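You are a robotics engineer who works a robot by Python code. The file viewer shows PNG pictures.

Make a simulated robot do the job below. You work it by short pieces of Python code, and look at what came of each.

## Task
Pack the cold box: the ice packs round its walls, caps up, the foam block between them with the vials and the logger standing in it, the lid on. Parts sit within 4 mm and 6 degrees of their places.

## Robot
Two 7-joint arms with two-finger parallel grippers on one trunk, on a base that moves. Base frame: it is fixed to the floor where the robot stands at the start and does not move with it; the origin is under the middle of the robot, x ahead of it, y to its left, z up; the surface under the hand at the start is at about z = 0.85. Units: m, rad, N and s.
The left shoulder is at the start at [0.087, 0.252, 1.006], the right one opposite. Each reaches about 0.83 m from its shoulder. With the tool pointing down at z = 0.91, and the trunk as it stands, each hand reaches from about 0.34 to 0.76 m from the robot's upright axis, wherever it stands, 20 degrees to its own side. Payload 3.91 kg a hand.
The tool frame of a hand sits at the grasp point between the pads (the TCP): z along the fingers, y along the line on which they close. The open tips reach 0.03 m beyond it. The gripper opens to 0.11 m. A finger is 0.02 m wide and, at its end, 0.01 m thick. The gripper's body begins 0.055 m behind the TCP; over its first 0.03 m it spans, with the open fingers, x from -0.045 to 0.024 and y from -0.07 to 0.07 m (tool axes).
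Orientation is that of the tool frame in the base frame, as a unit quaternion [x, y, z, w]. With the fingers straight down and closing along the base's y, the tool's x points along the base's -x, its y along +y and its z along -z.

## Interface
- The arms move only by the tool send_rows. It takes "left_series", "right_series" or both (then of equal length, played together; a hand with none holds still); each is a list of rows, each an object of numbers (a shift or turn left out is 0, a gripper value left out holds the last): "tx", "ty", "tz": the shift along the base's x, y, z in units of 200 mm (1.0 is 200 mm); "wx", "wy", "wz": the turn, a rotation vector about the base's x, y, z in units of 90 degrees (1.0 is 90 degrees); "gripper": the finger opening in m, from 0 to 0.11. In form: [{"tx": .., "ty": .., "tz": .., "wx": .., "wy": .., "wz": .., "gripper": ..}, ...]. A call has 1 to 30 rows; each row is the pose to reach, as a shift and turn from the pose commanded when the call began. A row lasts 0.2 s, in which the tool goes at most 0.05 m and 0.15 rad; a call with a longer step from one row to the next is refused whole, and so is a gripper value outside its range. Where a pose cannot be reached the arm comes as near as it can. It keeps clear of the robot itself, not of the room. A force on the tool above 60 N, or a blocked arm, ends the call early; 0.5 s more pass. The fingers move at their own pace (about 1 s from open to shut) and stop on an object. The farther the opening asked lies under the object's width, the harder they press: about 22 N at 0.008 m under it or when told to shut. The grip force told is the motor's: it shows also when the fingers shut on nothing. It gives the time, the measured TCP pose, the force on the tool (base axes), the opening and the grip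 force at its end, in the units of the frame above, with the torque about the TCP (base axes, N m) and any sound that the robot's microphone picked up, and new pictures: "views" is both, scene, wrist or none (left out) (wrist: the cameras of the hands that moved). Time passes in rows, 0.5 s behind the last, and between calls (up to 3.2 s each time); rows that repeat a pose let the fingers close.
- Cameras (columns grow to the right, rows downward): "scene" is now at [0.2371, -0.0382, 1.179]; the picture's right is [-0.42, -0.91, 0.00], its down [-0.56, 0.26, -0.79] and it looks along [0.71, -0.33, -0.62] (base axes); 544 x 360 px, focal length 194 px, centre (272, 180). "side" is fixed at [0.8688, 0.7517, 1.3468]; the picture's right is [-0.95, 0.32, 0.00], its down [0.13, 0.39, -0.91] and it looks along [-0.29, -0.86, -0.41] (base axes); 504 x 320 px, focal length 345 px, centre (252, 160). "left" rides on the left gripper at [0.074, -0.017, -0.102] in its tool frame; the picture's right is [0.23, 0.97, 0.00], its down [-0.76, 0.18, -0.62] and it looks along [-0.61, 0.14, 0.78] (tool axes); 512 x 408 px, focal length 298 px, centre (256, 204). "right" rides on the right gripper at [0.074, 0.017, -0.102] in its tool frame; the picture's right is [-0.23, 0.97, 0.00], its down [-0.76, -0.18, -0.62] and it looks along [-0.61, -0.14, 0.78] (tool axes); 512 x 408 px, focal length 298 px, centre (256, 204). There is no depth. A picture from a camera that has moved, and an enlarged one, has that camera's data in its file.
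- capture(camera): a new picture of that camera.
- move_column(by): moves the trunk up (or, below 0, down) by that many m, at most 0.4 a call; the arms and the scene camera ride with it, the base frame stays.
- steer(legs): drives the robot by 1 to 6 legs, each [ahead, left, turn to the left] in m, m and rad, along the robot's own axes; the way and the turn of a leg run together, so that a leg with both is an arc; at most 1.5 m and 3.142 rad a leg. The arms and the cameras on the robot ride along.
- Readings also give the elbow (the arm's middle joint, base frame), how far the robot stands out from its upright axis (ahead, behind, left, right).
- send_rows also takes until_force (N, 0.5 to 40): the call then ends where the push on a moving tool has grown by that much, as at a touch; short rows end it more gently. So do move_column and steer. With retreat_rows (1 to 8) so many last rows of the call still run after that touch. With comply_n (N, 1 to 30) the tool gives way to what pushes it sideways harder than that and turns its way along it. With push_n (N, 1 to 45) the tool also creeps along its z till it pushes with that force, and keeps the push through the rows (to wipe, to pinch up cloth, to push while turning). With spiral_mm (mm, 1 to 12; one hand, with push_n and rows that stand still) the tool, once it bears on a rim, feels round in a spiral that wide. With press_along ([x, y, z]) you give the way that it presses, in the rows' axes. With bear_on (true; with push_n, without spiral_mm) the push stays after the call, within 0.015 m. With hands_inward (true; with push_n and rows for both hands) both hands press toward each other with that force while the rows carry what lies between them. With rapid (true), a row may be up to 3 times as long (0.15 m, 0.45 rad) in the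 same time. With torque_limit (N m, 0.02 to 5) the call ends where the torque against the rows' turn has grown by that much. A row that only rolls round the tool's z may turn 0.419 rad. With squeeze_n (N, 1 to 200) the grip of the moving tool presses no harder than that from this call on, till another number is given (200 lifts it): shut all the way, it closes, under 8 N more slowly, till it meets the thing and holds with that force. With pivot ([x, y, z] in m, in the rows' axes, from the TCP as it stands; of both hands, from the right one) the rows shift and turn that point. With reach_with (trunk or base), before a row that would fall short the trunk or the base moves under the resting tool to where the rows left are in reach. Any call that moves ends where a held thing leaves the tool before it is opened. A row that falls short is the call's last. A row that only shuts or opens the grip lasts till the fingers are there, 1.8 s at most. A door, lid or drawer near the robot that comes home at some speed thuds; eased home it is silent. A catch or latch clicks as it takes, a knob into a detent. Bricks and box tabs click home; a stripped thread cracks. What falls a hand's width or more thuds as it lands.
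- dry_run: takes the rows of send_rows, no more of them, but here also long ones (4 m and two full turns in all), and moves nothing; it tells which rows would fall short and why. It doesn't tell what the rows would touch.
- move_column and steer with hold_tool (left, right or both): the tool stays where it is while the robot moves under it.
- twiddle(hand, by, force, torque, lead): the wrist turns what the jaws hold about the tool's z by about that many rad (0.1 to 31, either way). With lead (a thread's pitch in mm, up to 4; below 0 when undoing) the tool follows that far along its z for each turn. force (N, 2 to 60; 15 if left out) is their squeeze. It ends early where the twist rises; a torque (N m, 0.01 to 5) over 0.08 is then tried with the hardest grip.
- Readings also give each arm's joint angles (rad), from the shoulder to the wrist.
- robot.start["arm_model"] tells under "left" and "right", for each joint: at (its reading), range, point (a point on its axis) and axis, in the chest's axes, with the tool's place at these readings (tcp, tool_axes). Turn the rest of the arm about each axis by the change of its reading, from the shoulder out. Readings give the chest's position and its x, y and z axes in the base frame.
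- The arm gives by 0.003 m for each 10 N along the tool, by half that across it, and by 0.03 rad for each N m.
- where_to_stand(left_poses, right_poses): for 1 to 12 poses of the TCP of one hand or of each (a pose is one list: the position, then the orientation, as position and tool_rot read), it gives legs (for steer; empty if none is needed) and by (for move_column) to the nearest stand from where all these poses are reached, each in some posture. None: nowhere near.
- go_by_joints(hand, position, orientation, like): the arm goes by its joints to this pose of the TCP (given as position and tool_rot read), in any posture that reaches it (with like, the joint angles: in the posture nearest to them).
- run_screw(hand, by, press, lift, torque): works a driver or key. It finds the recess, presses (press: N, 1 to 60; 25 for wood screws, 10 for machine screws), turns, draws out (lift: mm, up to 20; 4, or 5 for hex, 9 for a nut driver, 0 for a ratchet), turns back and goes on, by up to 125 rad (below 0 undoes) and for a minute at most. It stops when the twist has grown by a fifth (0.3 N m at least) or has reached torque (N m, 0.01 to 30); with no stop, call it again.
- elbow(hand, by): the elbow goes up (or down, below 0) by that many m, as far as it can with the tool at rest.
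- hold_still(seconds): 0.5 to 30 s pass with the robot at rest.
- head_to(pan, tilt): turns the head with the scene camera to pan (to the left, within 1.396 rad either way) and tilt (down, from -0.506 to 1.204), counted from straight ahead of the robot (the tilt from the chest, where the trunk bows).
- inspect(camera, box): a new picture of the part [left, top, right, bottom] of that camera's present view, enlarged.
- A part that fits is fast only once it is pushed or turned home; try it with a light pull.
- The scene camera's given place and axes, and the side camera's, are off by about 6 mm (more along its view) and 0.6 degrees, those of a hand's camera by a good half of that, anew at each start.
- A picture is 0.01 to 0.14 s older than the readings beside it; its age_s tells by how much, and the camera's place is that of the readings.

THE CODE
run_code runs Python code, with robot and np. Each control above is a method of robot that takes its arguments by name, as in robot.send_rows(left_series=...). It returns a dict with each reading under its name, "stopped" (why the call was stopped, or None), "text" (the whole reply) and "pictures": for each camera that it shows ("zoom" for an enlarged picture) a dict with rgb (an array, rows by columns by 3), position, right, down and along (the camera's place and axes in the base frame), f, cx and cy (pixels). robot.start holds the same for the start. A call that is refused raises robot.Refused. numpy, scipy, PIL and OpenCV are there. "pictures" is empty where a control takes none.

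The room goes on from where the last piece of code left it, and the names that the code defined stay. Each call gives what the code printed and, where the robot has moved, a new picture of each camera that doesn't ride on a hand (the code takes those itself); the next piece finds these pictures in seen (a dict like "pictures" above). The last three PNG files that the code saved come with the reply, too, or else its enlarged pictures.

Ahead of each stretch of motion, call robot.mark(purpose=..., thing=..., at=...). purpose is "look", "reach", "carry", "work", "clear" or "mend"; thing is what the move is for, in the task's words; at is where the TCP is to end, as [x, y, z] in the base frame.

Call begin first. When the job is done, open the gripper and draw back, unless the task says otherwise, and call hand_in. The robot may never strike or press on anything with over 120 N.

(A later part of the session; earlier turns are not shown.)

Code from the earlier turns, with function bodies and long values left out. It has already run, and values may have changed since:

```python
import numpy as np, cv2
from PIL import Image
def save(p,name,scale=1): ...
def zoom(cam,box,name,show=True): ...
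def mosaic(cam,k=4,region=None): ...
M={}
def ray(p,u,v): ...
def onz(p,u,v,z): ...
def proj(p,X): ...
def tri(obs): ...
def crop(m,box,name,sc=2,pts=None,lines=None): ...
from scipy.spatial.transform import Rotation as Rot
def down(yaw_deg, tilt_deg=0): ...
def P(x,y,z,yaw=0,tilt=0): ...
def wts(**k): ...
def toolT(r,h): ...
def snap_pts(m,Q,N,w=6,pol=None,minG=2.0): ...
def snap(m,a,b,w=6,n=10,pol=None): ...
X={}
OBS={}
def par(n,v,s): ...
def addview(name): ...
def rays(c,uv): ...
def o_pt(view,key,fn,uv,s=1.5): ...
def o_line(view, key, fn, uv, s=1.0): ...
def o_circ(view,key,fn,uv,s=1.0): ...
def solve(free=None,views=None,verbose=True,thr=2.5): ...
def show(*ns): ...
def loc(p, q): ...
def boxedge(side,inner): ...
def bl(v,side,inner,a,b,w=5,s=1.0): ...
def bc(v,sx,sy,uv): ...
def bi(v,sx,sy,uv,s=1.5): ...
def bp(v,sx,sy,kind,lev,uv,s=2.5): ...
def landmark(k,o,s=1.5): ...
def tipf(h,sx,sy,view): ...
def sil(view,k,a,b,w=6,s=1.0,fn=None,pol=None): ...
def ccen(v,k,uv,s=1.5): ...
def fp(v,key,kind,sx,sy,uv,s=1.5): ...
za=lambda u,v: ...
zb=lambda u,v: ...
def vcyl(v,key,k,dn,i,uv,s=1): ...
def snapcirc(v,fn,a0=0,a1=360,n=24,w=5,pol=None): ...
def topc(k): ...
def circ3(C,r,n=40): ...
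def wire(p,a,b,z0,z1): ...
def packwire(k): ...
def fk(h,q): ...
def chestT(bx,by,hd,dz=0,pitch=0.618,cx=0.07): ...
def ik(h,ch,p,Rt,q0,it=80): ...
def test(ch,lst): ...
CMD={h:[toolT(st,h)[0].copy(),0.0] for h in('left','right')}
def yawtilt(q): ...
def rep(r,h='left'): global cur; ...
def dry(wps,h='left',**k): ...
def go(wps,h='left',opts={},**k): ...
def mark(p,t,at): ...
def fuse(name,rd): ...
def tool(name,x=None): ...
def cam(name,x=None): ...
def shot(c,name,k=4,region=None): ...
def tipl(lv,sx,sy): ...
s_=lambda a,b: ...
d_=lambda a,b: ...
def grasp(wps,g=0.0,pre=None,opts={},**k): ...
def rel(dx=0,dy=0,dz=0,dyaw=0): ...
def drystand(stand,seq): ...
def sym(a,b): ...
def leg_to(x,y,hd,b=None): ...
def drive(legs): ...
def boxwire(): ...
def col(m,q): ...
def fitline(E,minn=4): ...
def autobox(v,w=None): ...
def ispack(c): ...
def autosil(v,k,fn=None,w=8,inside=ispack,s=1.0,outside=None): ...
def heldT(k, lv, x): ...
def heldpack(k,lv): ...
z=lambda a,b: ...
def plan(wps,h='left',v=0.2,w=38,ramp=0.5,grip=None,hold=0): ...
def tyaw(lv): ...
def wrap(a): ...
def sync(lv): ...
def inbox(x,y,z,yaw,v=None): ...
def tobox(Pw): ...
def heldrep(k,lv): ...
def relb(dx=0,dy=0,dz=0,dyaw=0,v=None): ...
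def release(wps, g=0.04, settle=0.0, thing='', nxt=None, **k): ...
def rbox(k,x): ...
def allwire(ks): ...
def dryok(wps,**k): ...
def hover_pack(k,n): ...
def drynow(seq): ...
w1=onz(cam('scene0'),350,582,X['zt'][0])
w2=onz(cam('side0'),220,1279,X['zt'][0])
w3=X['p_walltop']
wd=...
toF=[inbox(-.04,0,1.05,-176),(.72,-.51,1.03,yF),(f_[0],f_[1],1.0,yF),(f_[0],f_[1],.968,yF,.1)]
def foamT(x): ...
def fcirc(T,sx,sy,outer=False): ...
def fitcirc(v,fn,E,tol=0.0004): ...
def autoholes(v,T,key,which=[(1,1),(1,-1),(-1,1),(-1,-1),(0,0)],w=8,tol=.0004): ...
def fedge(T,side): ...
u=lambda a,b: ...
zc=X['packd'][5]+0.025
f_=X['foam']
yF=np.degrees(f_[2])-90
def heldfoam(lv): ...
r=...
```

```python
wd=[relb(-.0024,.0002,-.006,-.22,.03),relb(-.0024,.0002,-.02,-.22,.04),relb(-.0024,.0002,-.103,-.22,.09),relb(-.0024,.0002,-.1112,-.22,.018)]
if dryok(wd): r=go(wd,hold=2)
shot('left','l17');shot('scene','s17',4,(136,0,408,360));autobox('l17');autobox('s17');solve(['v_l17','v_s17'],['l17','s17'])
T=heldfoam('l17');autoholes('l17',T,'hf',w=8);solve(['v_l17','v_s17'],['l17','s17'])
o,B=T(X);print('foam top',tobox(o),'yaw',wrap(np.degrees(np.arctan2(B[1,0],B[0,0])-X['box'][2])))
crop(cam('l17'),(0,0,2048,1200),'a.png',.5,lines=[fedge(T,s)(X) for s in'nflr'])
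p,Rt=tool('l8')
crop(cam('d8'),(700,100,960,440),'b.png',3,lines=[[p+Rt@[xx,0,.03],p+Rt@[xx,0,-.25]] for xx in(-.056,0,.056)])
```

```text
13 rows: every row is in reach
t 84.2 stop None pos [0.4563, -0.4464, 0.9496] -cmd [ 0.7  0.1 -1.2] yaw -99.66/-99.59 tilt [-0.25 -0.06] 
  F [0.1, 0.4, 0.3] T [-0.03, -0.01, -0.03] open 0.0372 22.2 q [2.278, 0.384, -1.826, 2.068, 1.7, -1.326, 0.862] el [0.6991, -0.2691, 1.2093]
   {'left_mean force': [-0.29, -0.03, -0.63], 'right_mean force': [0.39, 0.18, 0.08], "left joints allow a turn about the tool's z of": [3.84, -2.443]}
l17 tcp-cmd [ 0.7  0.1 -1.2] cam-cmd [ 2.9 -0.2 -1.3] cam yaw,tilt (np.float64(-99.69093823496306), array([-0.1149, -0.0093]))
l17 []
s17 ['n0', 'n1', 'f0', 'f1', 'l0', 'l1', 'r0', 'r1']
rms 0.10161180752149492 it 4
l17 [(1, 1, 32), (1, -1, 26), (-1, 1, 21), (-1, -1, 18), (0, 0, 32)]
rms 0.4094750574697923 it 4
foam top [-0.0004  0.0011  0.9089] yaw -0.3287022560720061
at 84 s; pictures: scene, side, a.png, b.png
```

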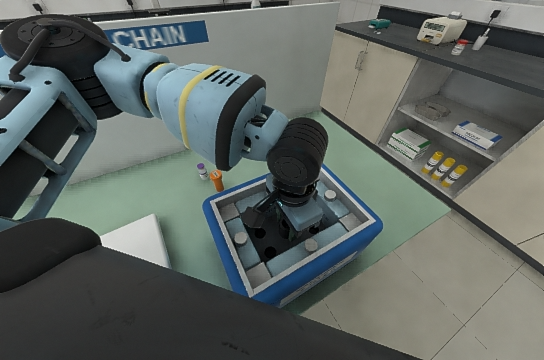

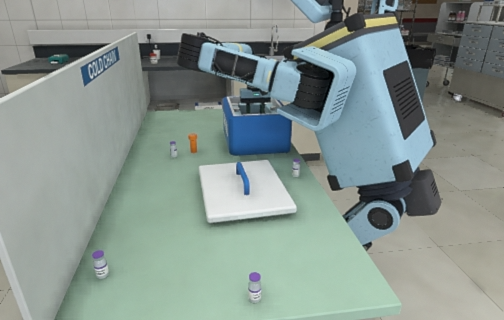

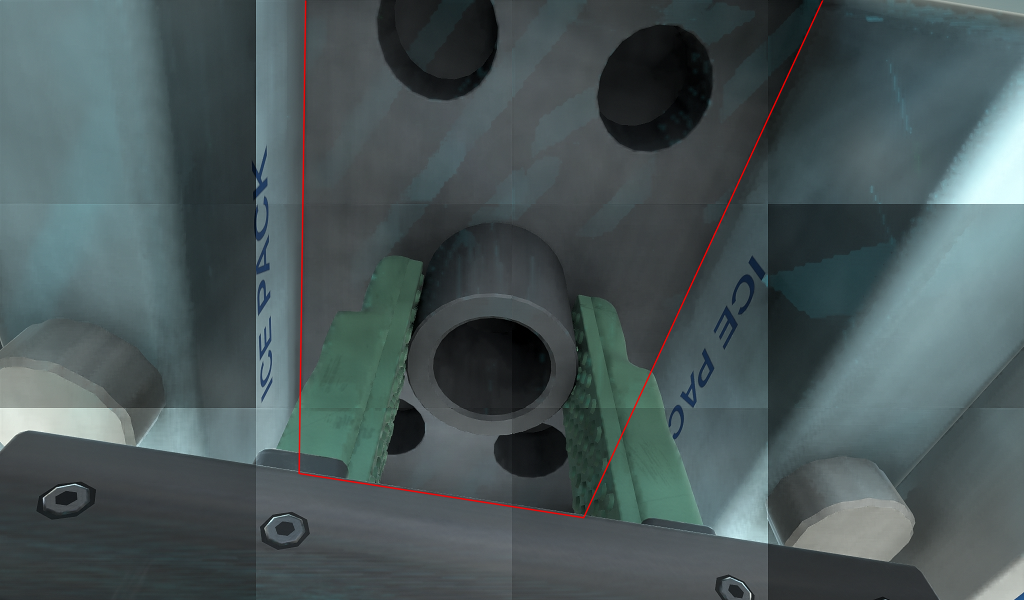

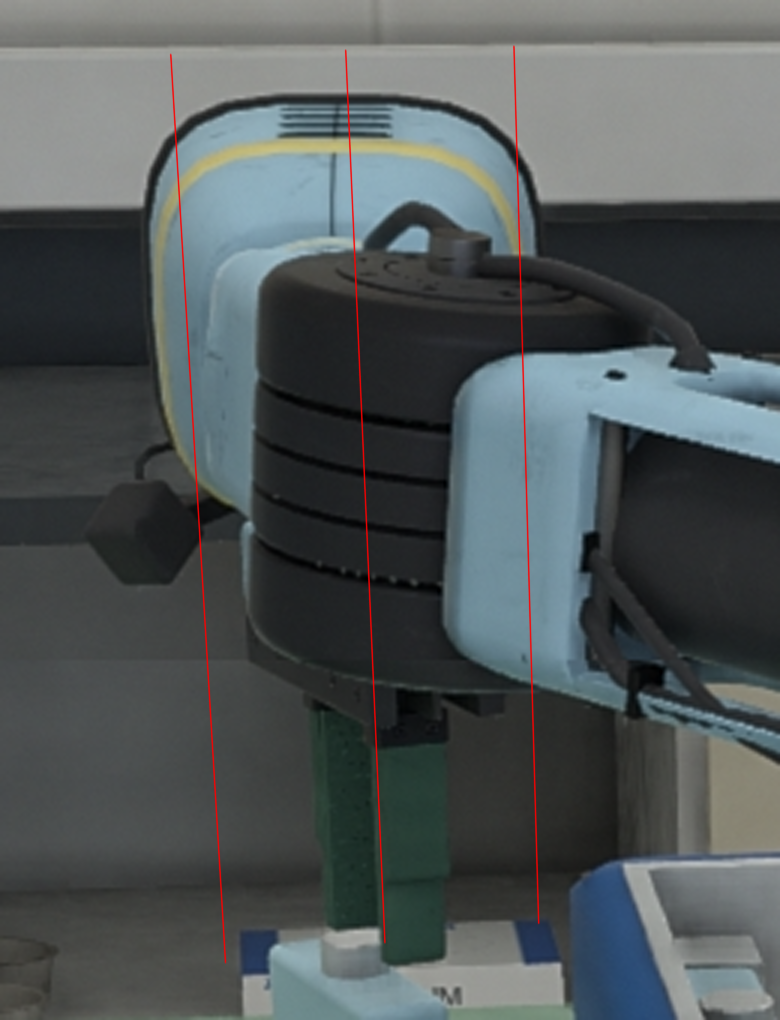

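```python
mark('clear','foam block',rel(dz=.075));r=release([rel(dz=.075)+(.14,)],g=.05,settle=.0008,ramp=0.3)
v_=X['V2'];yV=np.degrees(X['box'][2])-45
wp=[rel(.015,0,.025,2),(.68,-.40,1.04,yV-5),(v_[0],v_[1],.985,yV),(v_[0],v_[1],.948,yV,.1)]
if not r['stopped'] and dryok(wp,grip=.038):
    mark('reach','vial',(v_[0],v_[1],.922));r=go(wp,grip=.038)
    shot('left','l18');shot('scene','s18',4,(136,0,408,360));autobox('s18')
    crop(cam('l18'),(600,250,1400,900),'a.png',1.2,lines=allwire(['V2']));crop(cam('s18'),(700,460,1632,1250),'b.png',1)
    p=zoom('side',[225,268,285,306],'c',False);save(p,'c.png',2)
```

```text
t 86.1 stop None pos [0.4577, -0.4464, 1.0263] -cmd [2.1 0.1 0.5] yaw -99.66/-99.59 tilt [-0.24  0.1 ] 
  F [-0.5, 0.9, 1.1] T [0.01, -0.02, 0.02] open 0.0502 0.0 q [2.405, 0.41, -1.716, 2.046, 1.88, -1.426, 0.81] el [0.6935, -0.2543, 1.2509]
   {"left joints allow a turn about the tool's z of": [3.84, -2.443]}
14 rows: every row is in reach
t 89.2 stop None pos [0.7797, -0.386, 0.9457] -cmd [ 1.9 -0.3 -2.3] yaw -54.36/-54.37 tilt [-0.   -0.26] 
  F [-0.2, -0.1, 0.0] T [0.01, 0.02, 0.0] open 0.0383 0.0 q [2.286, 0.995, -1.936, 1.705, 1.689, -1.41, 0.689] el [0.7688, -0.0834, 1.1828]
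   {"left joints allow a turn about the tool's z of": [3.665, -2.269]}
l18 tcp-cmd [ 1.9 -0.3 -2.3] cam-cmd [ 3.  -0.8 -2.8] cam yaw,tilt (np.float64(-54.29041989783362), array([ 0.0455, -0.2553]))
s18 ['n0', 'n1', 'f0', 'f1', 'l0', 'l1', 'r0', 'r1']
c (320, 504, 3) 2897.2 226.8 -906.8
at 89 s; pictures: scene, side, a.png, b.png, c.png
```

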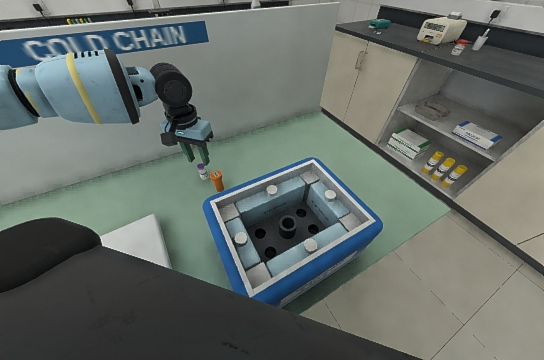

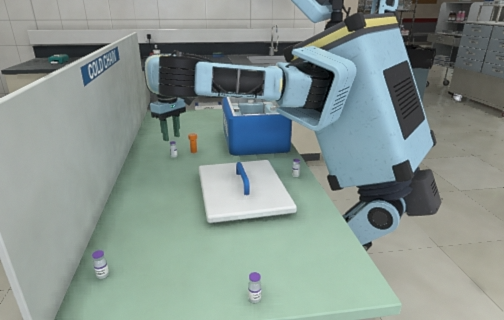

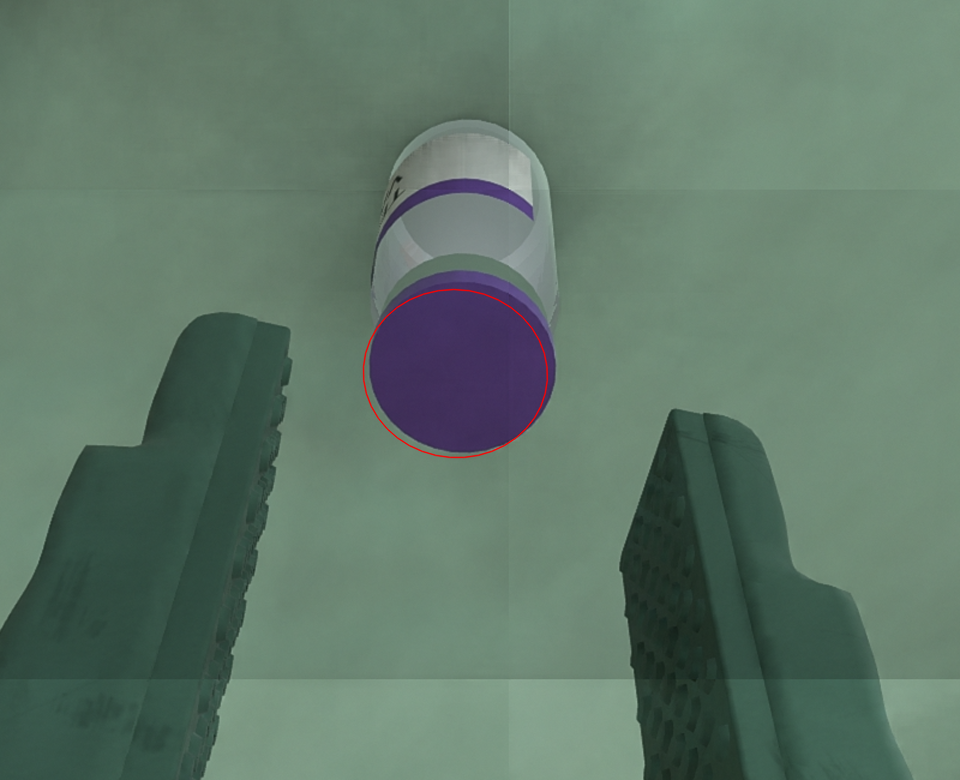

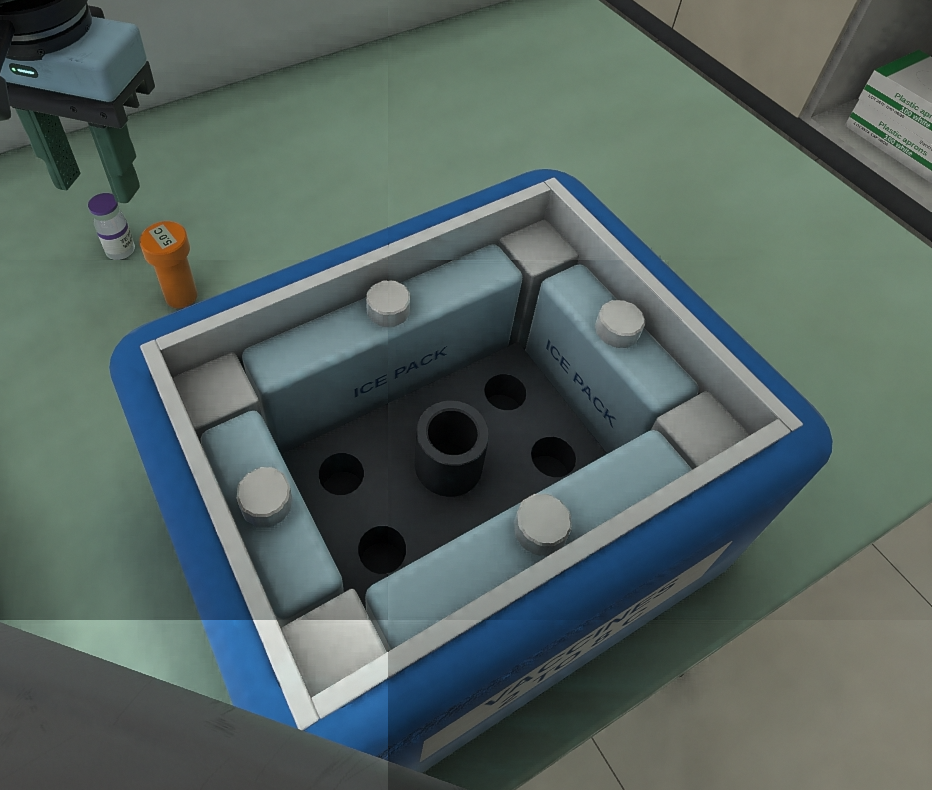

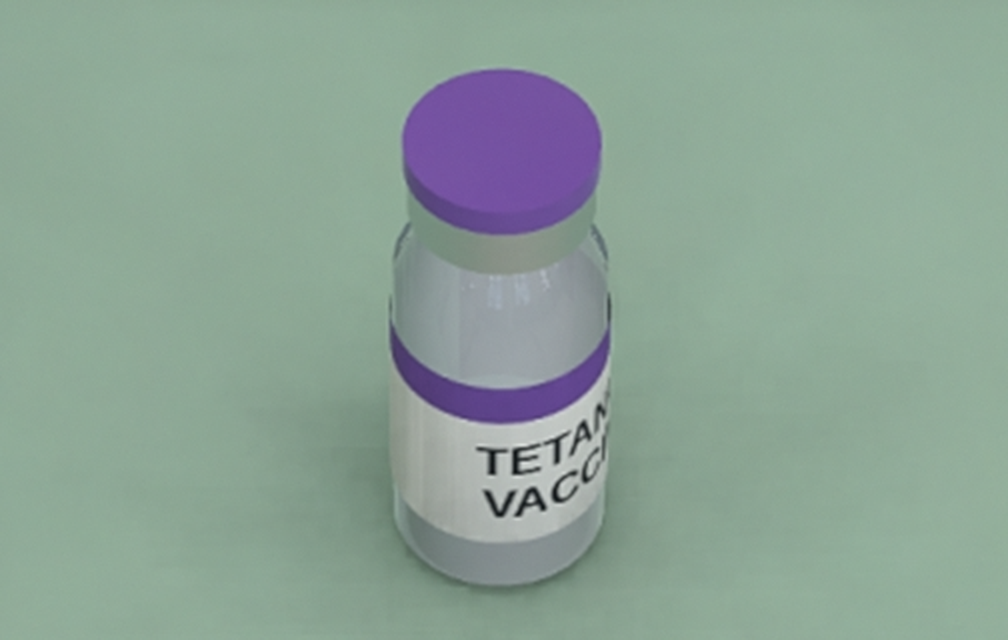

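```python
par('fin',list(X['box']),np.array([.003,.003,.02]));par('finz',.9087,.001)
def finT(x): return np.array([x['fin'][0],x['fin'][1],x['finz'][0]]),Rot.from_euler('z',x['fin'][2]).as_matrix()
for it in range(2): autoholes('s18',finT,'fi',w=5,tol=.0007);solve(['fin','finz','v_s18'],['s18'])
print('foam in box',tobox(finT(X)[0]),np.degrees(X['fin'][2]-X['box'][2]))
def vialtop(v,k,fn=None,w=12,half=85,pol=(0,1,-1)):
    fn=fn or topc(k);C,rr=fn(X);d=C-cam(v)['position'];a=np.degrees(np.arctan2(d[1],d[0]))
    E=fitcirc(v,fn,snapcirc(v,fn,a-half,a+half,24,w,pol),.0003);print(v,k,None if E is None else len(E))
    if E is not None: o_circ(v,k+'top',fn,E,.7)
vialtop('l18','V2');vialtop('left0','V1');vialtop('side0','V3',w=5);vialtop('side0','V4',w=6);vialtop('scene0','V1',w=5)
solve();show('viald','V1','V2','V3','V4','fin','finz');print(tool('l18')[0],CMD['left'])
sync('l18');v_=X['V2'];ZV=X['viald'][0]-.009+.03
r=grasp([(v_[0],v_[1],ZV+.012,yV),(v_[0],v_[1],ZV,yV)],v=0.06,opts=dict(squeeze_n=12))
def hole(sx,sy): return fcirc(finT,sx,sy)(X)[0]
if not r['stopped'] and 0.017<r['left_opening']<0.025:
    h=hole(1,-1);mark('carry','vial',(h[0],h[1],.959))
    wp=[rel(dz=.012)+(.06,),rel(-.005,-.003,.075)+(.16,),(.64,-.45,1.09,yV),(h[0]+.02,h[1]+.008,1.09,yV),(h[0],h[1],1.075,yV,.12),(h[0],h[1],1.0,yV,.09),(h[0],h[1],.992,yV,.04)]
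    if dryok(wp):
        r=go(wp);shot('left','l19');shot('scene','s19',4,(136,0,408,360));autobox('l19');autobox('s19');solve(['v_l19','v_s19'],['l19','s19'])
        hl=[circ3(*fcirc(finT,a,b)(X)) for a,b in[(1,1),(1,-1),(-1,1),(-1,-1),(0,0)]]
        crop(cam('l19'),(300,0,1700,1000),'a.png',.9,lines=hl+boxwire());crop(cam('s19'),(1050,680,1350,960),'b.png',3,lines=hl)
```

```text
s18 [(1, 1, 32), (1, -1, 32), (-1, 1, 29), (-1, -1, 29), (0, 0, 32)]
rms 0.15071770836847692 it 4
s18 [(1, 1, 32), (1, -1, 32), (-1, 1, 27), (-1, -1, 28), (0, 0, 32)]
rms 0.1306046032900647 it 4
foam in box [-0.0003  0.0003  0.9086] -0.2890854987330163
l18 V2 24
left0 V1 24
side0 V3 24
side0 V4 24
scene0 V1 24
rms 0.29967994842909496 it 5
 bad ('l13', 'v4') [-4.1]
viald [0.9029 0.0105 0.0116] +- [0.7 0.1 0.3]
V1 [ 0.4335 -0.119 ] +- [0.4 0.4]
V2 [ 0.7778 -0.3851] +- [0.4 0.6]
V3 [0.7135 0.308 ] +- [0.6 0.7]
V4 [0.9809 0.1587] +- [0.6 0.8]
fin [ 0.4577 -0.4467 -0.1684] +- [0.5 0.5 3.4]
finz [0.9085] +- [0.8]
[ 0.7802 -0.3867  0.9456] [array([ 0.7778, -0.3857,  0.948 ]), np.float64(-54.371019107541464)]
t 91.7 stop None pos [0.7766, -0.3846, 0.9255] -cmd [-1.2  0.5  1.6] yaw -54.36/-54.37 tilt [-0.05 -0.1 ] 
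  F [0.1, 0.4, -0.6] T [0.02, -0.02, -0.01] open 0.0198 10.8 q [2.246, 0.998, -1.941, 1.721, 1.66, -1.372, 0.703] el [0.7705, -0.081, 1.1742]
   {'left_mean force': [-0.04, -0.04, -0.17], 'right_mean force': [-0.37, 0.48, 0.23], "left joints allow a turn about the tool's z of": [3.665, -2.269]}
20 rows: every row is in reach
t 96.1 stop None pos [0.4704, -0.5043, 0.9921] -cmd [-1.7  0.6  0.1] yaw -54.36/-54.37 tilt [-0.05 -0.1 ] 
  F [0.7, -0.7, -0.3] T [-0.03, 0.01, 0.0] open 0.0198 10.9 q [2.386, 0.3, -1.843, 1.824, 1.866, -1.339, 1.456] el [0.6735, -0.2826, 1.2445]
   {"left joints allow a turn about the tool's z of": [4.363, -1.92]}
l19 tcp-cmd [-1.7  0.6  0.1] cam-cmd [-1.3 -0.4  0.1] cam yaw,tilt (np.float64(-54.40938622971179), array([-0.0173, -0.1009]))
l19 ['f0', 'r0', 'r1']
s19 ['n0', 'n1', 'f0', 'f1', 'l0', 'l1', 'r0', 'r1']
rms 0.16725715338653507 it 4
at 96 s; pictures: scene, side, a.png, b.png
```

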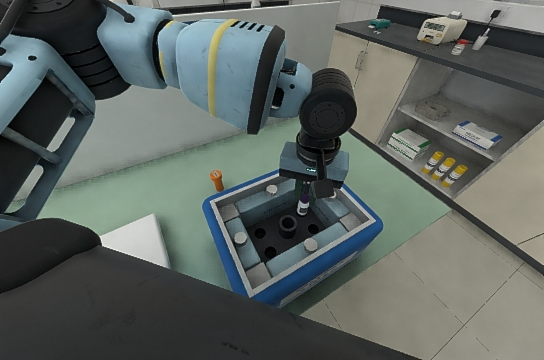

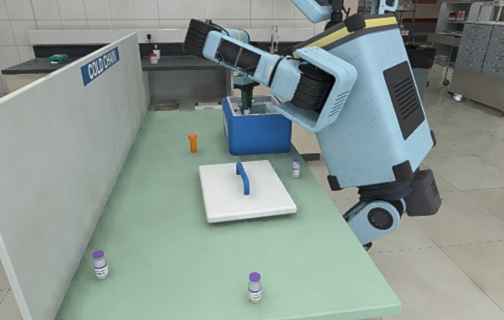

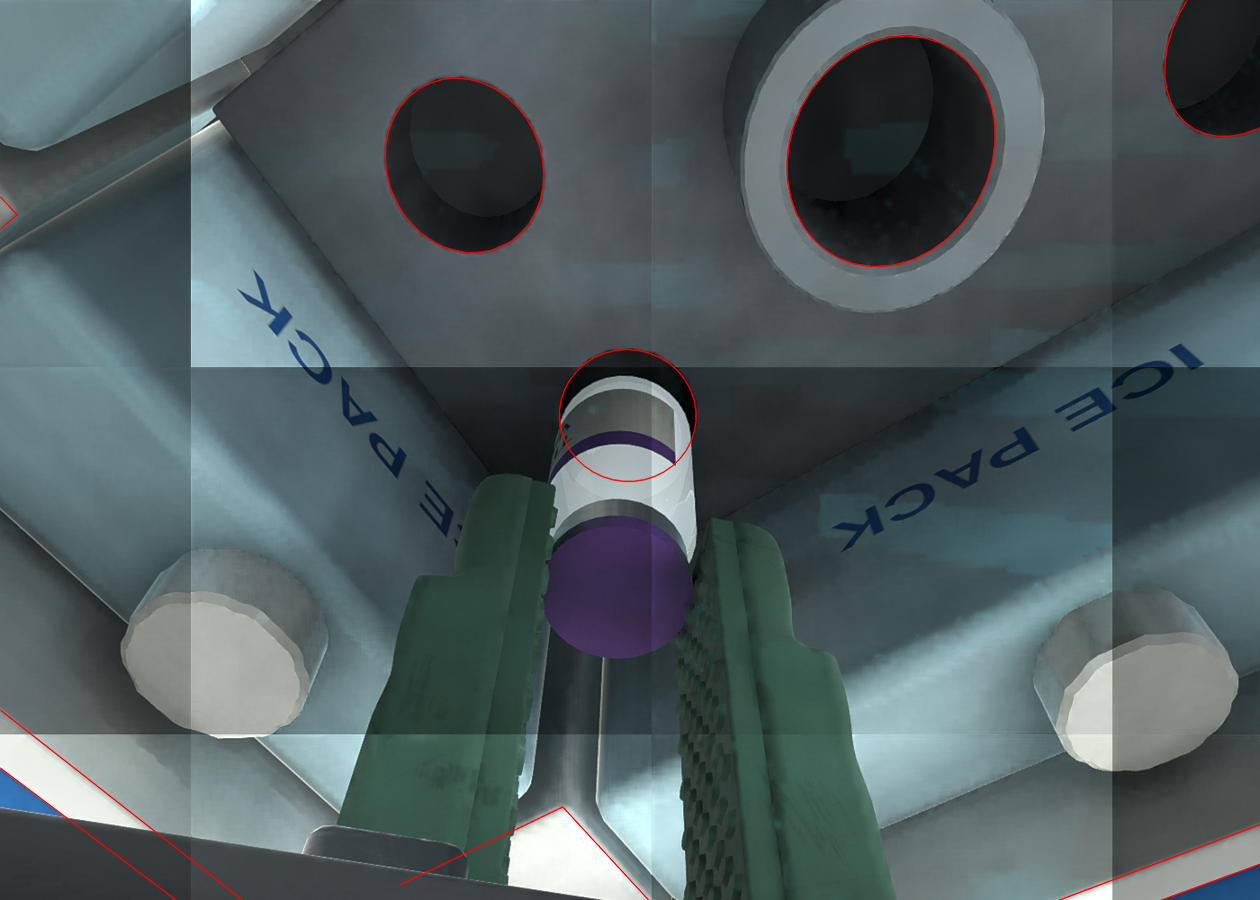

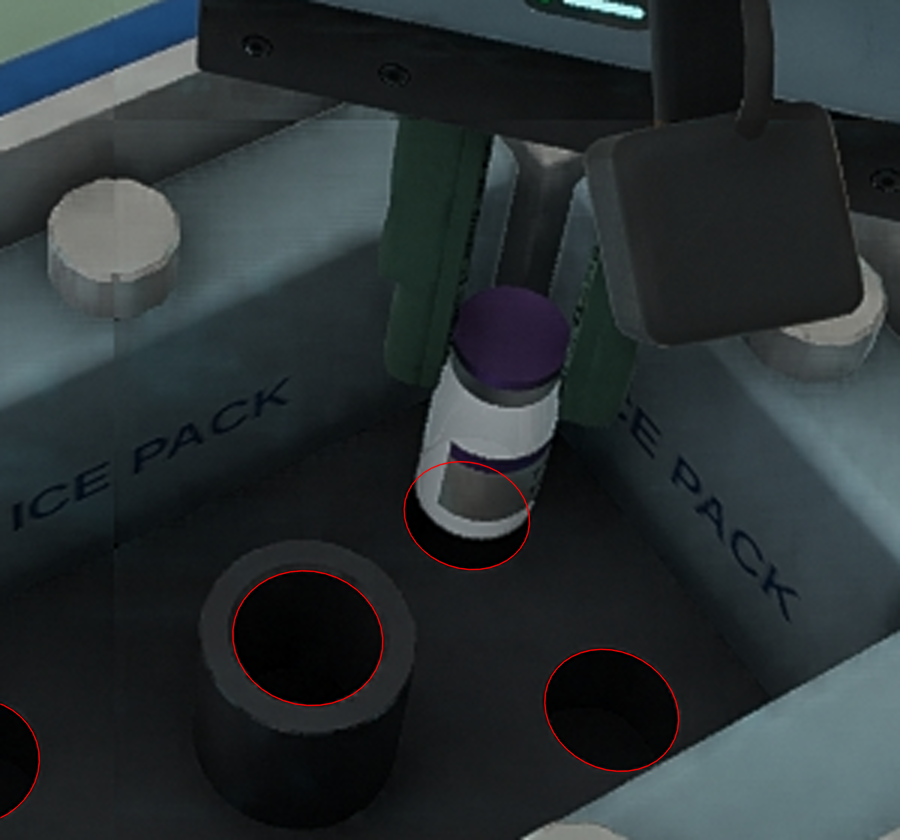

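```python
OBS.pop(('l13','v4'))
par('vb',.0113,.001)
def vialbot(v,key,fn,w=6,half=70,pol=(-.4,-.4,-.4)):
    C,rr=fn(X);d=cam(v)['position']-C;a=np.degrees(np.arctan2(d[1],d[0]))
    E=fitcirc(v,fn,snapcirc(v,fn,a-half,a+half,24,w,pol),.0003);print(v,key,None if E is None else len(E))
    if E is not None: o_circ(v,key+'bot',fn,E,.7)
vialbot('l18','V2',lambda x:(np.array([x['V2'][0],x['V2'][1],x['zt'][0]]),x['vb'][0]))
def hv(k,lv,bot):
    def f(x):
        o,B=heldT(k,lv,x)
        return (o-B[:,2]*(x['viald'][0]-x['zt'][0]),x['vb'][0]) if bot else (o,x['viald'][1])
    return f
def aim_vial(k,n,sx,sy,full=False,h0=None):
    l,s='l%d'%n,'s%d'%n
    par('h_'+k,h0 if h0 is not None else [0,0,.009,0,0,0],np.array([.002,.0003,.0007,.006,.03,1e-4]))
    for it in range(2):
        autoholes(l,finT,'fi',w=12-5*it);autoholes(s,finT,'fi',w=4,tol=.0006)
        vialtop(l,'h'+k,hv(k,l,0),w=16-9*it,half=60);vialtop(s,'h'+k,hv(k,l,0),w=5,half=70)
        if it==0: solve(['h_'+k,'v_'+l,'v_'+s],[l,s],verbose=False)
        vialbot(l,'h'+k,hv(k,l,1),w=10-4*it);vialbot(s,'h'+k,hv(k,l,1),w=3)
        solve(['h_'+k,'v_'+l,'v_'+s],[l,s]) if not(full and it) else solve()
    show('h_'+k,'vb','fin');e=hole(sx,sy)-hv(k,l,1)(X)[0];print('hole-foot mm',(e*1000).round(2),'hole-top',((hole(sx,sy)-hv(k,l,0)(X)[0])*1000).round(2),'tool-cmd',((tool(l)[0]-CMD['left'][0])*1000).round(1))
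    ln=[circ3(*fcirc(finT,sx,sy)(X)),circ3(*hv(k,l,0)(X)),circ3(*hv(k,l,1)(X))]
    q=proj(cam(s),hole(sx,sy)+[0,0,.02]).astype(int)
    Image.fromarray(np.hstack([crop(cam(l),(830,330,1150,750),None,1.5,lines=ln),crop(cam(s),(q[0]-80,q[1]-115,q[0]+80,q[1]+95),None,3,lines=ln)])).save('a.png');return e
e=aim_vial('V2',19,1,-1,True)
C,rr=fcirc(finT,0,0)(X)
for dep in(.04,.05,.055,.061): print(dep,[round(np.linalg.norm((onz(cam('l19'),300+q[0]/.9,q[1]/.9,C[2]-dep)-C)[:2])*1000,1) for q in[(933,95),(835,201),(900,168)]])
```

```text
l18 V2 24
l19 [(1, 1, 20), (1, -1, 21), (-1, -1, 32), (0, 0, 32)]
s19 [(1, 1, 32), (1, -1, 20), (-1, 1, 28), (-1, -1, 28), (0, 0, 32)]
l19 hV2 24
s19 hV2 24
l19 hV2 24
s19 hV2 24
rms 0.24713651640521575 it 4
l19 [(1, 1, 20), (1, -1, 22), (-1, -1, 32), (0, 0, 32)]
s19 [(1, 1, 32), (1, -1, 21), (-1, 1, 28), (-1, -1, 29), (0, 0, 32)]
l19 hV2 24
s19 hV2 24
l19 hV2 24
s19 hV2 24
rms 0.27068017745281087 it 4
 bad ('scene0', 'tipc') [ 2.6 -0.6]
h_V2 [ 0.0005 -0.0001  0.0085  0.0076 -0.008   0.    ] +- [0.5 0.1 0.6 2.1 5.2 0.1]
vb [0.0115] +- [0.1]
fin [ 0.4577 -0.4468 -0.1683] +- [0.3 0.3 1.5]
hole-foot mm [  0.32   0.38 -10.23] hole-top [  0.92   0.38 -62.24] tool-cmd [-1.2 -0.   0.3]
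0.04 [np.float64(13.8), np.float64(13.8), np.float64(13.5)]
0.05 [np.float64(16.1), np.float64(16.1), np.float64(16.4)]
0.055 [np.float64(17.3), np.float64(17.3), np.float64(17.9)]
0.061 [np.float64(18.8), np.float64(18.8), np.float64(19.6)]
at 96 s; pictures: a.png
```

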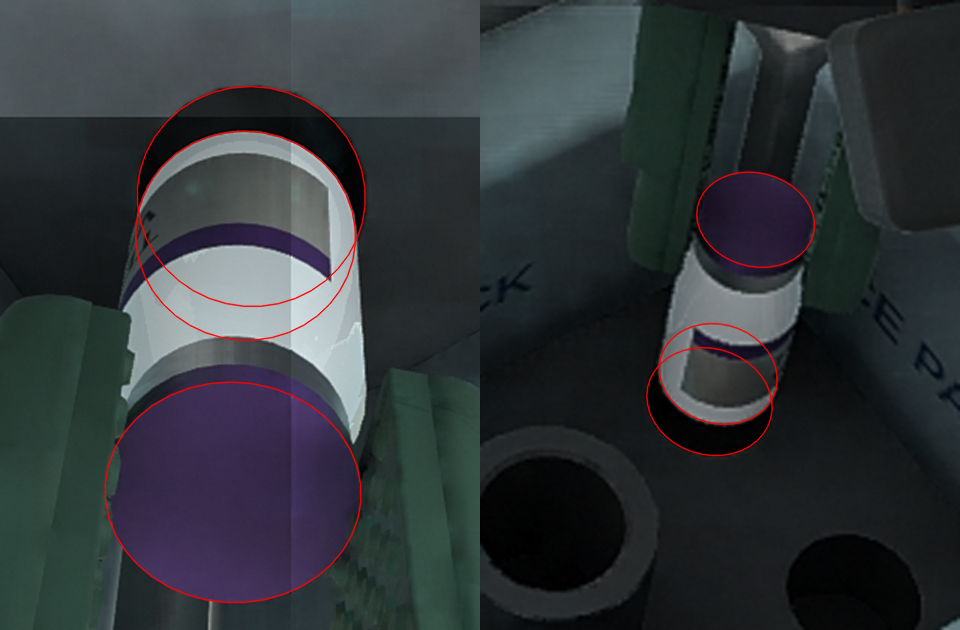

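```python
def insert(e,depth,f=3.0):
    c0=CMD['left'][0].copy()
    r=go([rel(e[0],e[1],-.004)+(.02,),rel(e[0],e[1],e[2]-depth)+(.024,)],ramp=0.25,opts=dict(until_force=f));return r
r=insert(e+[.0002,0,0],.0238)
shot('left','l20');shot('scene','s20',4,(136,0,408,360))
Image.fromarray(np.hstack([crop(cam('l20'),(500,300,1500,1000),None,.8),crop(cam('s20'),(1050,680,1350,960),None,2)])).save('a.png')
```

```text
t 98.2 stop None pos [0.4724, -0.504, 0.9602] -cmd [-0.3  0.5  2.2] yaw -54.36/-54.37 tilt [-0.05 -0.1 ] 
  F [-1.1, 0.1, -1.1] T [-0.04, -0.02, 0.01] open 0.0198 11.0 q [2.332, 0.298, -1.878, 1.836, 1.799, -1.297, 1.475] el [0.6754, -0.2883, 1.2285]
   {"left joints allow a turn about the tool's z of": [4.363, -1.571]}
l20 tcp-cmd [-0.3  0.5  2.2] cam-cmd [0.7 0.5 2. ] cam yaw,tilt (np.float64(-54.41810876365809), array([-0.0539, -0.0757]))
at 98 s; pictures: scene, side, a.png
```

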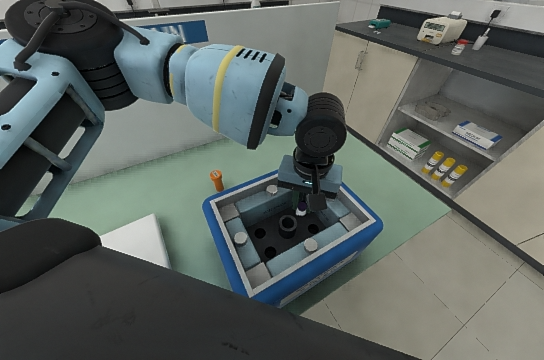

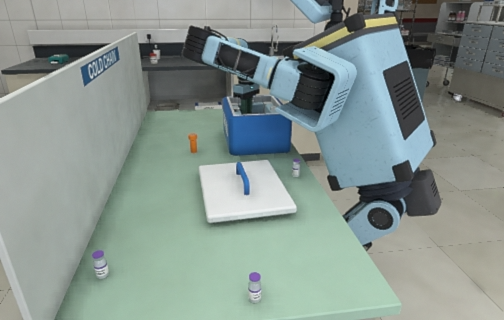

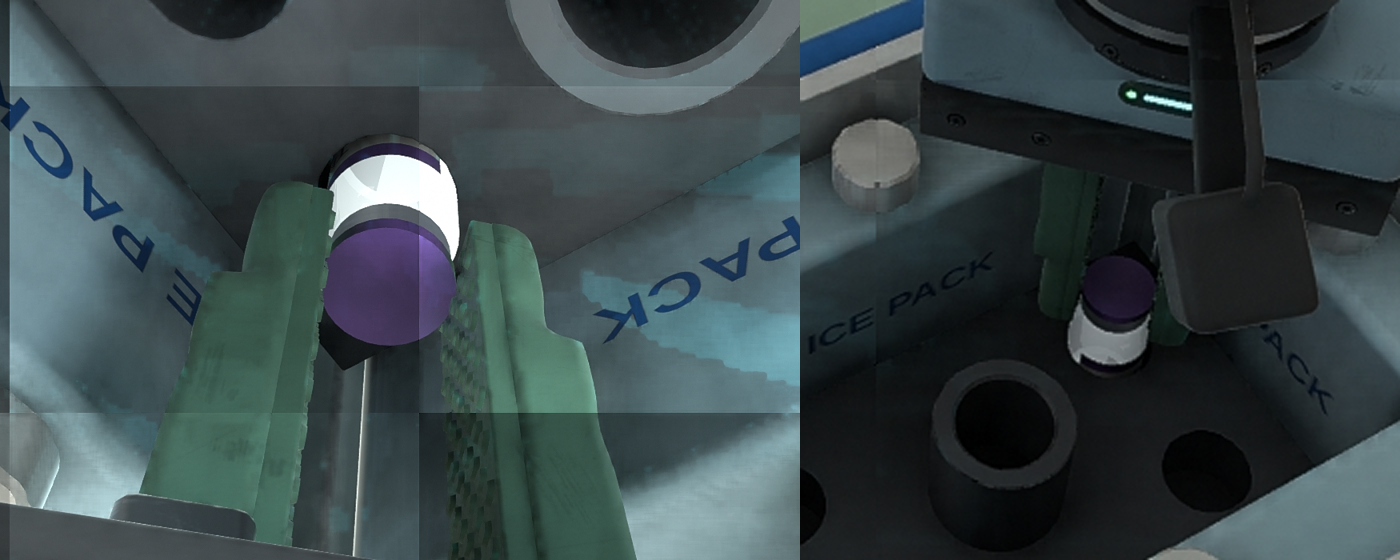

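```python
TILT=[0.0]
plan_flat=plan
def plan(wps,h='left',tilt=None,tspan=(0.15,0.8),**k):
    rows,path=plan_flat(wps,h,**k);t0=TILT[0];t1=t0 if tilt is None else tilt;plan.t=t1
    if t1!=t0:
        Rs=down(CMD[h][1],t0)
        for i,(r_,q) in enumerate(zip(rows,path)):
            s=np.clip(((i+1)/len(rows)-tspan[0])/(tspan[1]-tspan[0]),0,1);s=s*s*(3-2*s)
            w=(down(q[3],t0+(t1-t0)*s)*Rs.inv()).as_rotvec()/(np.pi/2);r_.update(wx=float(w[0]),wy=float(w[1]),wz=float(w[2]))
    return rows,path
def go(wps,h='left',opts={},**k):
    rows,path=plan(wps,h,**k);r=robot.send_rows(**{h+'_series':rows},**opts);TILT[0]=plan.t
    CMD[h]=[path[-1,:3].copy(),path[-1,3]];rep(r,h)
    if r['stopped']: print('STOPPED')
    return r
def vgrip(k,yaw,tilt):
    return np.array([X[k][0],X[k][1],X['viald'][0]-.0045])-down(yaw,tilt).apply([0,0,.0255])
mark('clear','vial',rel(dz=.07));r=release([rel(dz=.015)+(.06,),rel(dz=.07)+(.14,)],g=.026,settle=.0018,ramp=0.3)
y4=-9.7;g4=vgrip('V4',y4,6);print(g4)
wp=[rel(.012,.012,.02,1),(.72,-.28,1.045,-35),(.88,.03,1.0,-12),(g4[0]-.012,g4[1]-.008,.965,y4,.16),(g4[0],g4[1],.947,y4,.07)]
if not r['stopped'] and dryok(wp,grip=(.038,.15),tilt=6,v=.23):
    mark('reach','vial',g4);r=go(wp,grip=(.038,.15),tilt=6,v=.23)
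    shot('left','l21');shot('scene','s21',4,(136,90,408,360));shot('side','d21',4,(0,80,252,320));autobox('s21');autoholes('s21',finT,'fi',[(1,1),(-1,1),(-1,-1),(0,0)],w=4,tol=.0006)
    vialtop('l21','V4',w=22);solve(['V4','v_l21','v_s21']);vialtop('l21','V4',w=6);solve(['V4','v_l21','v_s21']);show('V4');print(tool('l21')[0],CMD['left'])
    Image.fromarray(np.hstack([crop(cam('l21'),(700,300,1300,860),None,1,lines=allwire(['V4'])),crop(cam('s21'),(1000,740,1330,1020),None,2)])).save('a.png')
    crop(cam('d21'),(100,320,900,1150),'b.png',.8)
```

```text
t 100.6 stop None pos [0.4706, -0.5036, 1.031] -cmd [-2.1  0.9  3. ] yaw -54.36/-54.37 tilt [-0.05 -0.1 ] 
  F [-1.3, 0.2, 1.1] T [-0.06, -0.04, 0.0] open 0.0264 0.1 q [2.442, 0.312, -1.798, 1.81, 1.932, -1.398, 1.435] el [0.6716, -0.2752, 1.2631]
   {"left joints allow a turn about the tool's z of": [4.363, -1.92]}
[0.9785 0.1572 0.9232]
24 rows: every row is in reach
t 105.6 stop None pos [0.9772, 0.1579, 0.9488] -cmd [-1.3  0.7  1.8] yaw -9.77/-9.70 tilt [-5.77  1.07] 
  F [-0.4, 1.1, 0.0] T [0.0, 0.0, 0.02] open 0.0382 0.0 q [2.203, 1.939, -1.637, 1.166, 1.478, -1.529, 0.017] el [0.6515, 0.1877, 1.1217]
   {"left joints allow a turn about the tool's z of": [2.967, -2.967]}
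l21 tcp-cmd [-1.3  0.7  1.8] cam-cmd [ 0.7  0.1 -0.1] cam yaw,tilt (np.float64(-9.78148093645671), array([-5.8052,  0.9343]))
s21 ['n0', 'n1', 'f0', 'f1', 'l0', 'l1', 'r0', 'r1']
s21 [(1, 1, 32), (-1, 1, 27), (-1, -1, 26), (0, 0, 30)]
l21 V4 24
rms 0.13263314598860673 it 4
l21 V4 24
rms 0.13322328163013686 it 4
V4 [0.9811 0.157 ] +- [0.2 0.3]
[0.9781 0.1566 0.9477] [array([0.9785, 0.1572, 0.947 ]), np.float64(-9.7)]
at 106 s; pictures: scene, side, a.png, b.png
```

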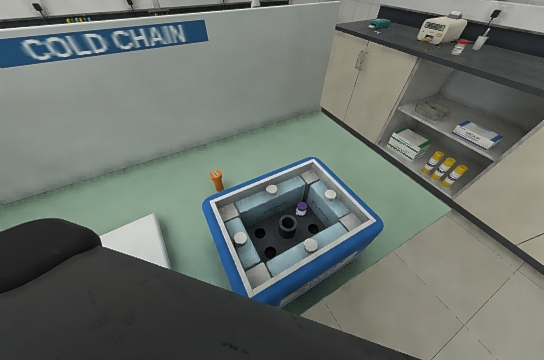

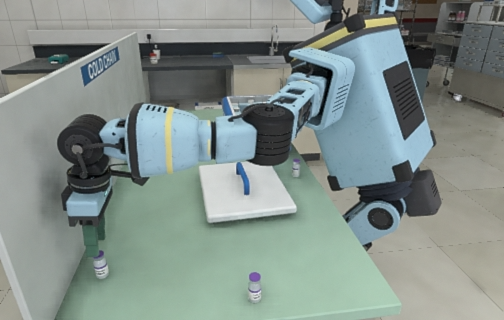

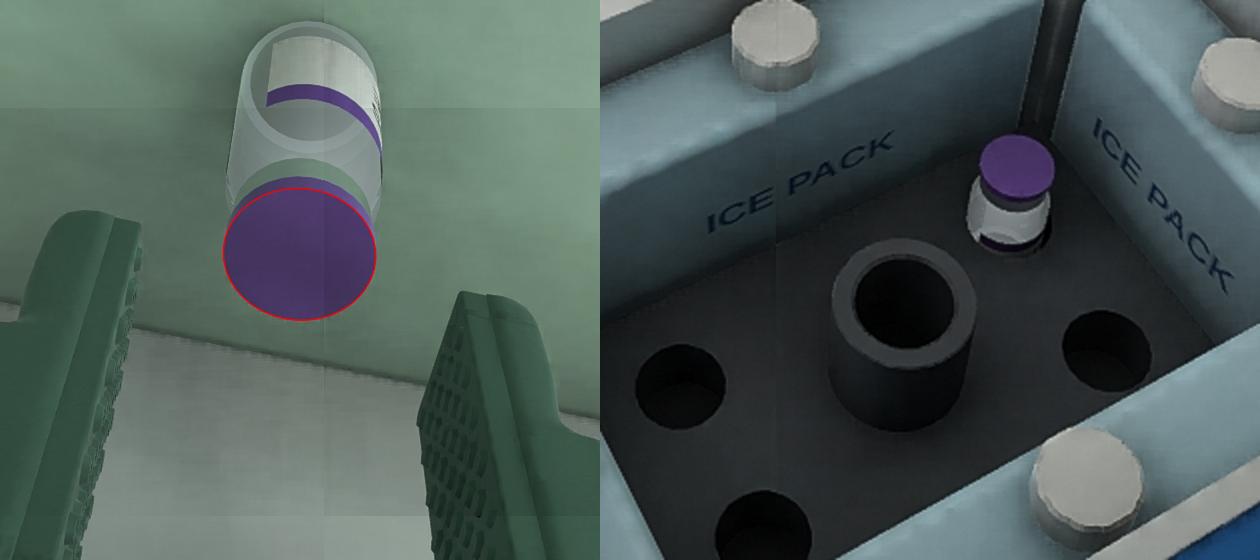

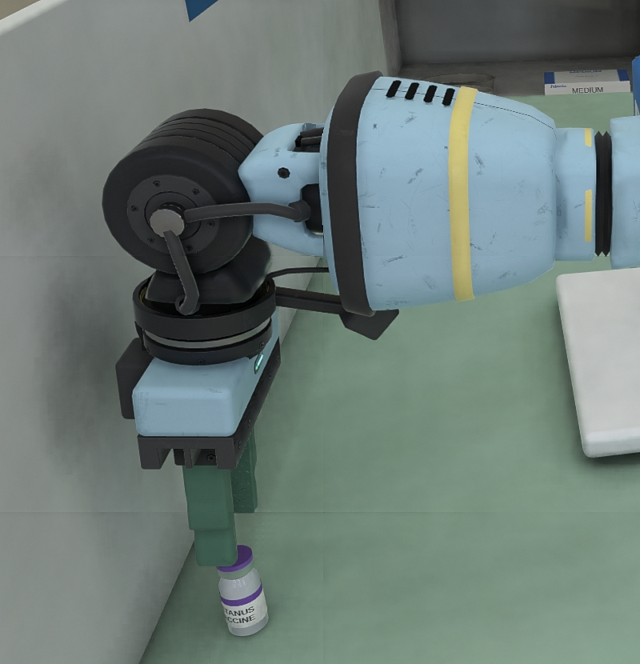

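```python
sync('l21');g4=vgrip('V4',y4,6)
r=grasp([(g4[0],g4[1],g4[2]+.012,y4),(g4[0],g4[1],g4[2]+.0006,y4)],v=0.06)
if not r['stopped'] and 0.017<r['left_opening']<0.025:
    yH=np.degrees(X['box'][2])-135;h=hole(-1,-1)-down(yH,6).apply([0,0,.0255]);mark('carry','vial',(h[0],h[1],.958))
    wp=[rel(dz=.012)+(.06,),(.91,.06,.965,-18,.2),(.83,-.15,.99,-56),(.70,-.33,1.08,-96),(h[0]+.025,h[1]+.012,1.09,yH),(h[0],h[1],1.075,yH,.12),(h[0],h[1],1.0,yH,.1),(h[0],h[1],.992,yH,.04)]
    if dryok(wp,v=.23):
        r=go(wp,v=.23);shot('left','l22');shot('scene','s22',4,(136,90,408,360));autobox('l22');autobox('s22');solve(['v_l22','v_s22'],['l22','s22'])
        e=aim_vial('V4',22,-1,-1,h0=[.0005,0,.0085,0,np.radians(6),0])
        crop(cam('l22'),(300,0,1700,1000),'b.png',.6)
```

```text
t 108.1 stop None pos [0.9775, 0.1586, 0.9246] -cmd [-1.   1.2  0.8] yaw -9.77/-9.70 tilt [-5.78  0.95] 
  F [-0.2, 0.2, -0.4] T [-0.01, -0.01, -0.03] open 0.0201 10.6 q [2.204, 1.939, -1.716, 1.157, 1.508, -1.456, 0.016] el [0.6519, 0.1886, 1.1193]
   {'left_mean force': [-0.13, 0.0, -0.31], 'right_mean force': [0.21, -0.08, -0.01], "left joints allow a turn about the tool's z of": [2.967, -2.967]}
30 rows: every row is in reach
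t 114.3 stop None pos [0.4257, -0.4938, 0.9923] -cmd [-1.3  1.6  0.3] yaw -144.55/-144.36 tilt [4.85 3.23] 
  F [0.4, 0.3, -0.2] T [0.05, 0.01, -0.01] open 0.0201 10.9 q [2.162, 0.312, -1.585, 1.922, 1.695, -1.45, 0.049] el [0.6842, -0.2942, 1.1873]
   {"left joints allow a turn about the tool's z of": [2.967, -2.967]}
l22 tcp-cmd [-1.3  1.6  0.3] cam-cmd [ 1.2  2.2 -0.1] cam yaw,tilt (np.float64(-144.43210226119538), array([4.8618, 3.2557]))
l22 ['n0', 'n1', 'r0', 'r1']
s22 ['n0', 'n1', 'f0', 'f1', 'l0', 'l1', 'r0', 'r1']
rms 0.338749349766223 it 4
l22 [(1, -1, 17), (-1, -1, 18), (0, 0, 20)]
s22 [(1, 1, 32), (-1, 1, 28), (-1, -1, 14), (0, 0, 28)]
l22 hV4 24
s22 hV4 None
l22 hV4 24
s22 hV4 24
rms 0.44222083930424017 it 4
l22 [(1, -1, 17), (-1, -1, 18), (0, 0, 20)]
s22 [(1, 1, 32), (-1, 1, 27), (-1, -1, 13), (0, 0, 28)]
l22 hV4 24
s22 hV4 None
l22 hV4 24
s22 hV4 24
rms 0.37650470007558734 it 4
h_V4 [-0.0002 -0.0001  0.0089  0.0044  0.0939 -0.    ] +- [0.3 0.1 0.4 2.  3.7 0.1]
vb [0.0115] +- [0.1]
fin [ 0.4577 -0.4468 -0.1683] +- [0.3 0.3 1.5]
hole-foot mm [  0.67  -2.13 -10.17] hole-top [  0.36  -2.49 -62.19] tool-cmd [-0.8  2.  -0.3]
at 114 s; pictures: scene, side, a.png, b.png
```

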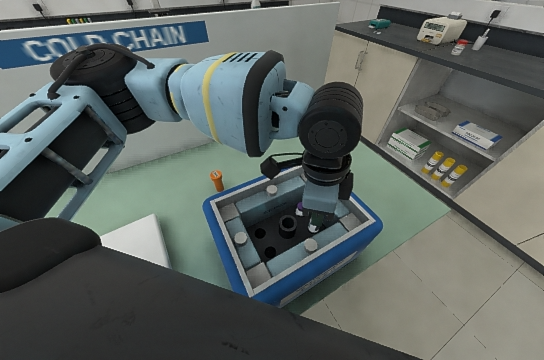

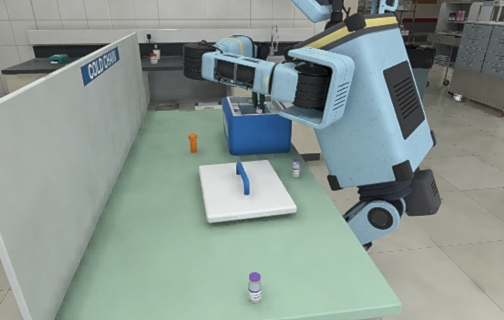

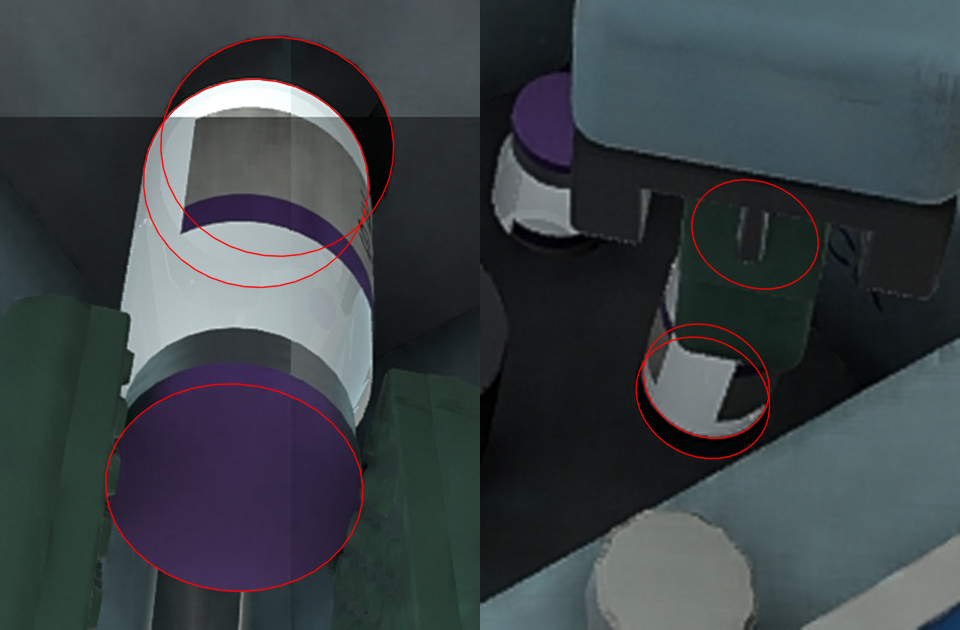

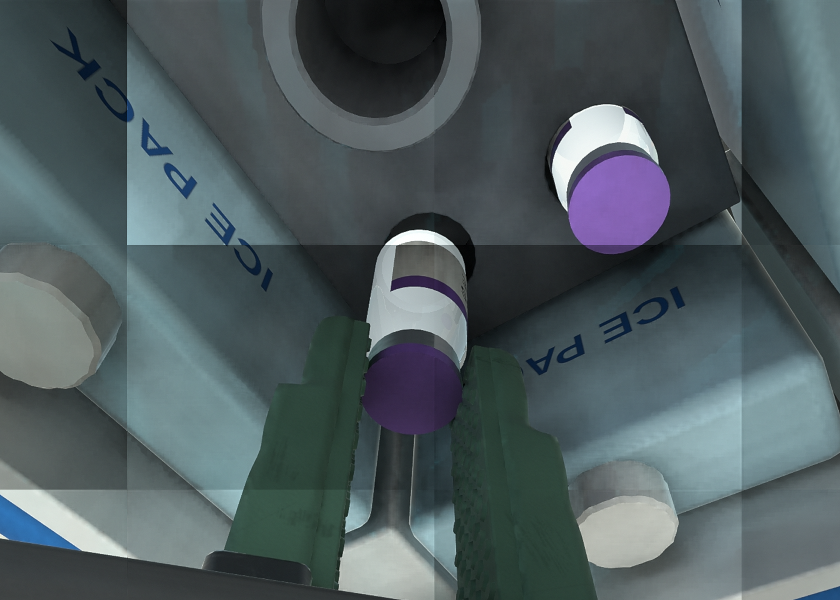

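```python
r=insert(e,.0245)
shot('left','l23');shot('scene','s23',4,(136,90,408,360))
autoholes('l23',finT,'fi',[(0,0)],w=14);solve(['v_l23'],['l23']);print('foot vs hole',((hv('V4','l23',1)(X)[0]-hole(-1,-1))*1000).round(1))
Image.fromarray(np.hstack([crop(cam('l23'),(500,200,1500,900),None,.8),crop(cam('s23'),(1080,720,1380,1000),None,2)])).save('a.png')
```

```text
t 116.9 stop stopped in row 9 (left hand): the force on the tool changed by as much as was asked; the commanded pose now lies on the row's line, as far along as the tool got pos [0.4271, -0.4951, 0.9596] -cmd [-0.6  2.4  2.3] yaw -144.55/-144.36 tilt [4.85 3.23] 
  F [-0.6, 0.0, 0.8] T [-0.02, 0.02, 0.04] open 0.0201 10.9 q [2.105, 0.311, -1.627, 1.918, 1.625, -1.415, 0.047] el [0.6826, -0.2946, 1.1647]
   {"left joints allow a turn about the tool's z of": [2.967, -2.967], 'stopped in row 9 (left hand)': "the force on the tool changed by as much as was asked; the commanded pose now lies on the row's line, as far along as the tool got"}
STOPPED
l23 tcp-cmd [-0.6  2.4  2.3] cam-cmd [0.9 1.3 1.3] cam yaw,tilt (np.float64(-144.30150130812527), array([4.8495, 3.2502]))
l23 [(0, 0, 25)]
rms 0.04946014760523442 it 4
foot vs hole [  0.7  -0.5 -22.1]
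at 117 s; pictures: scene, side, a.png
```

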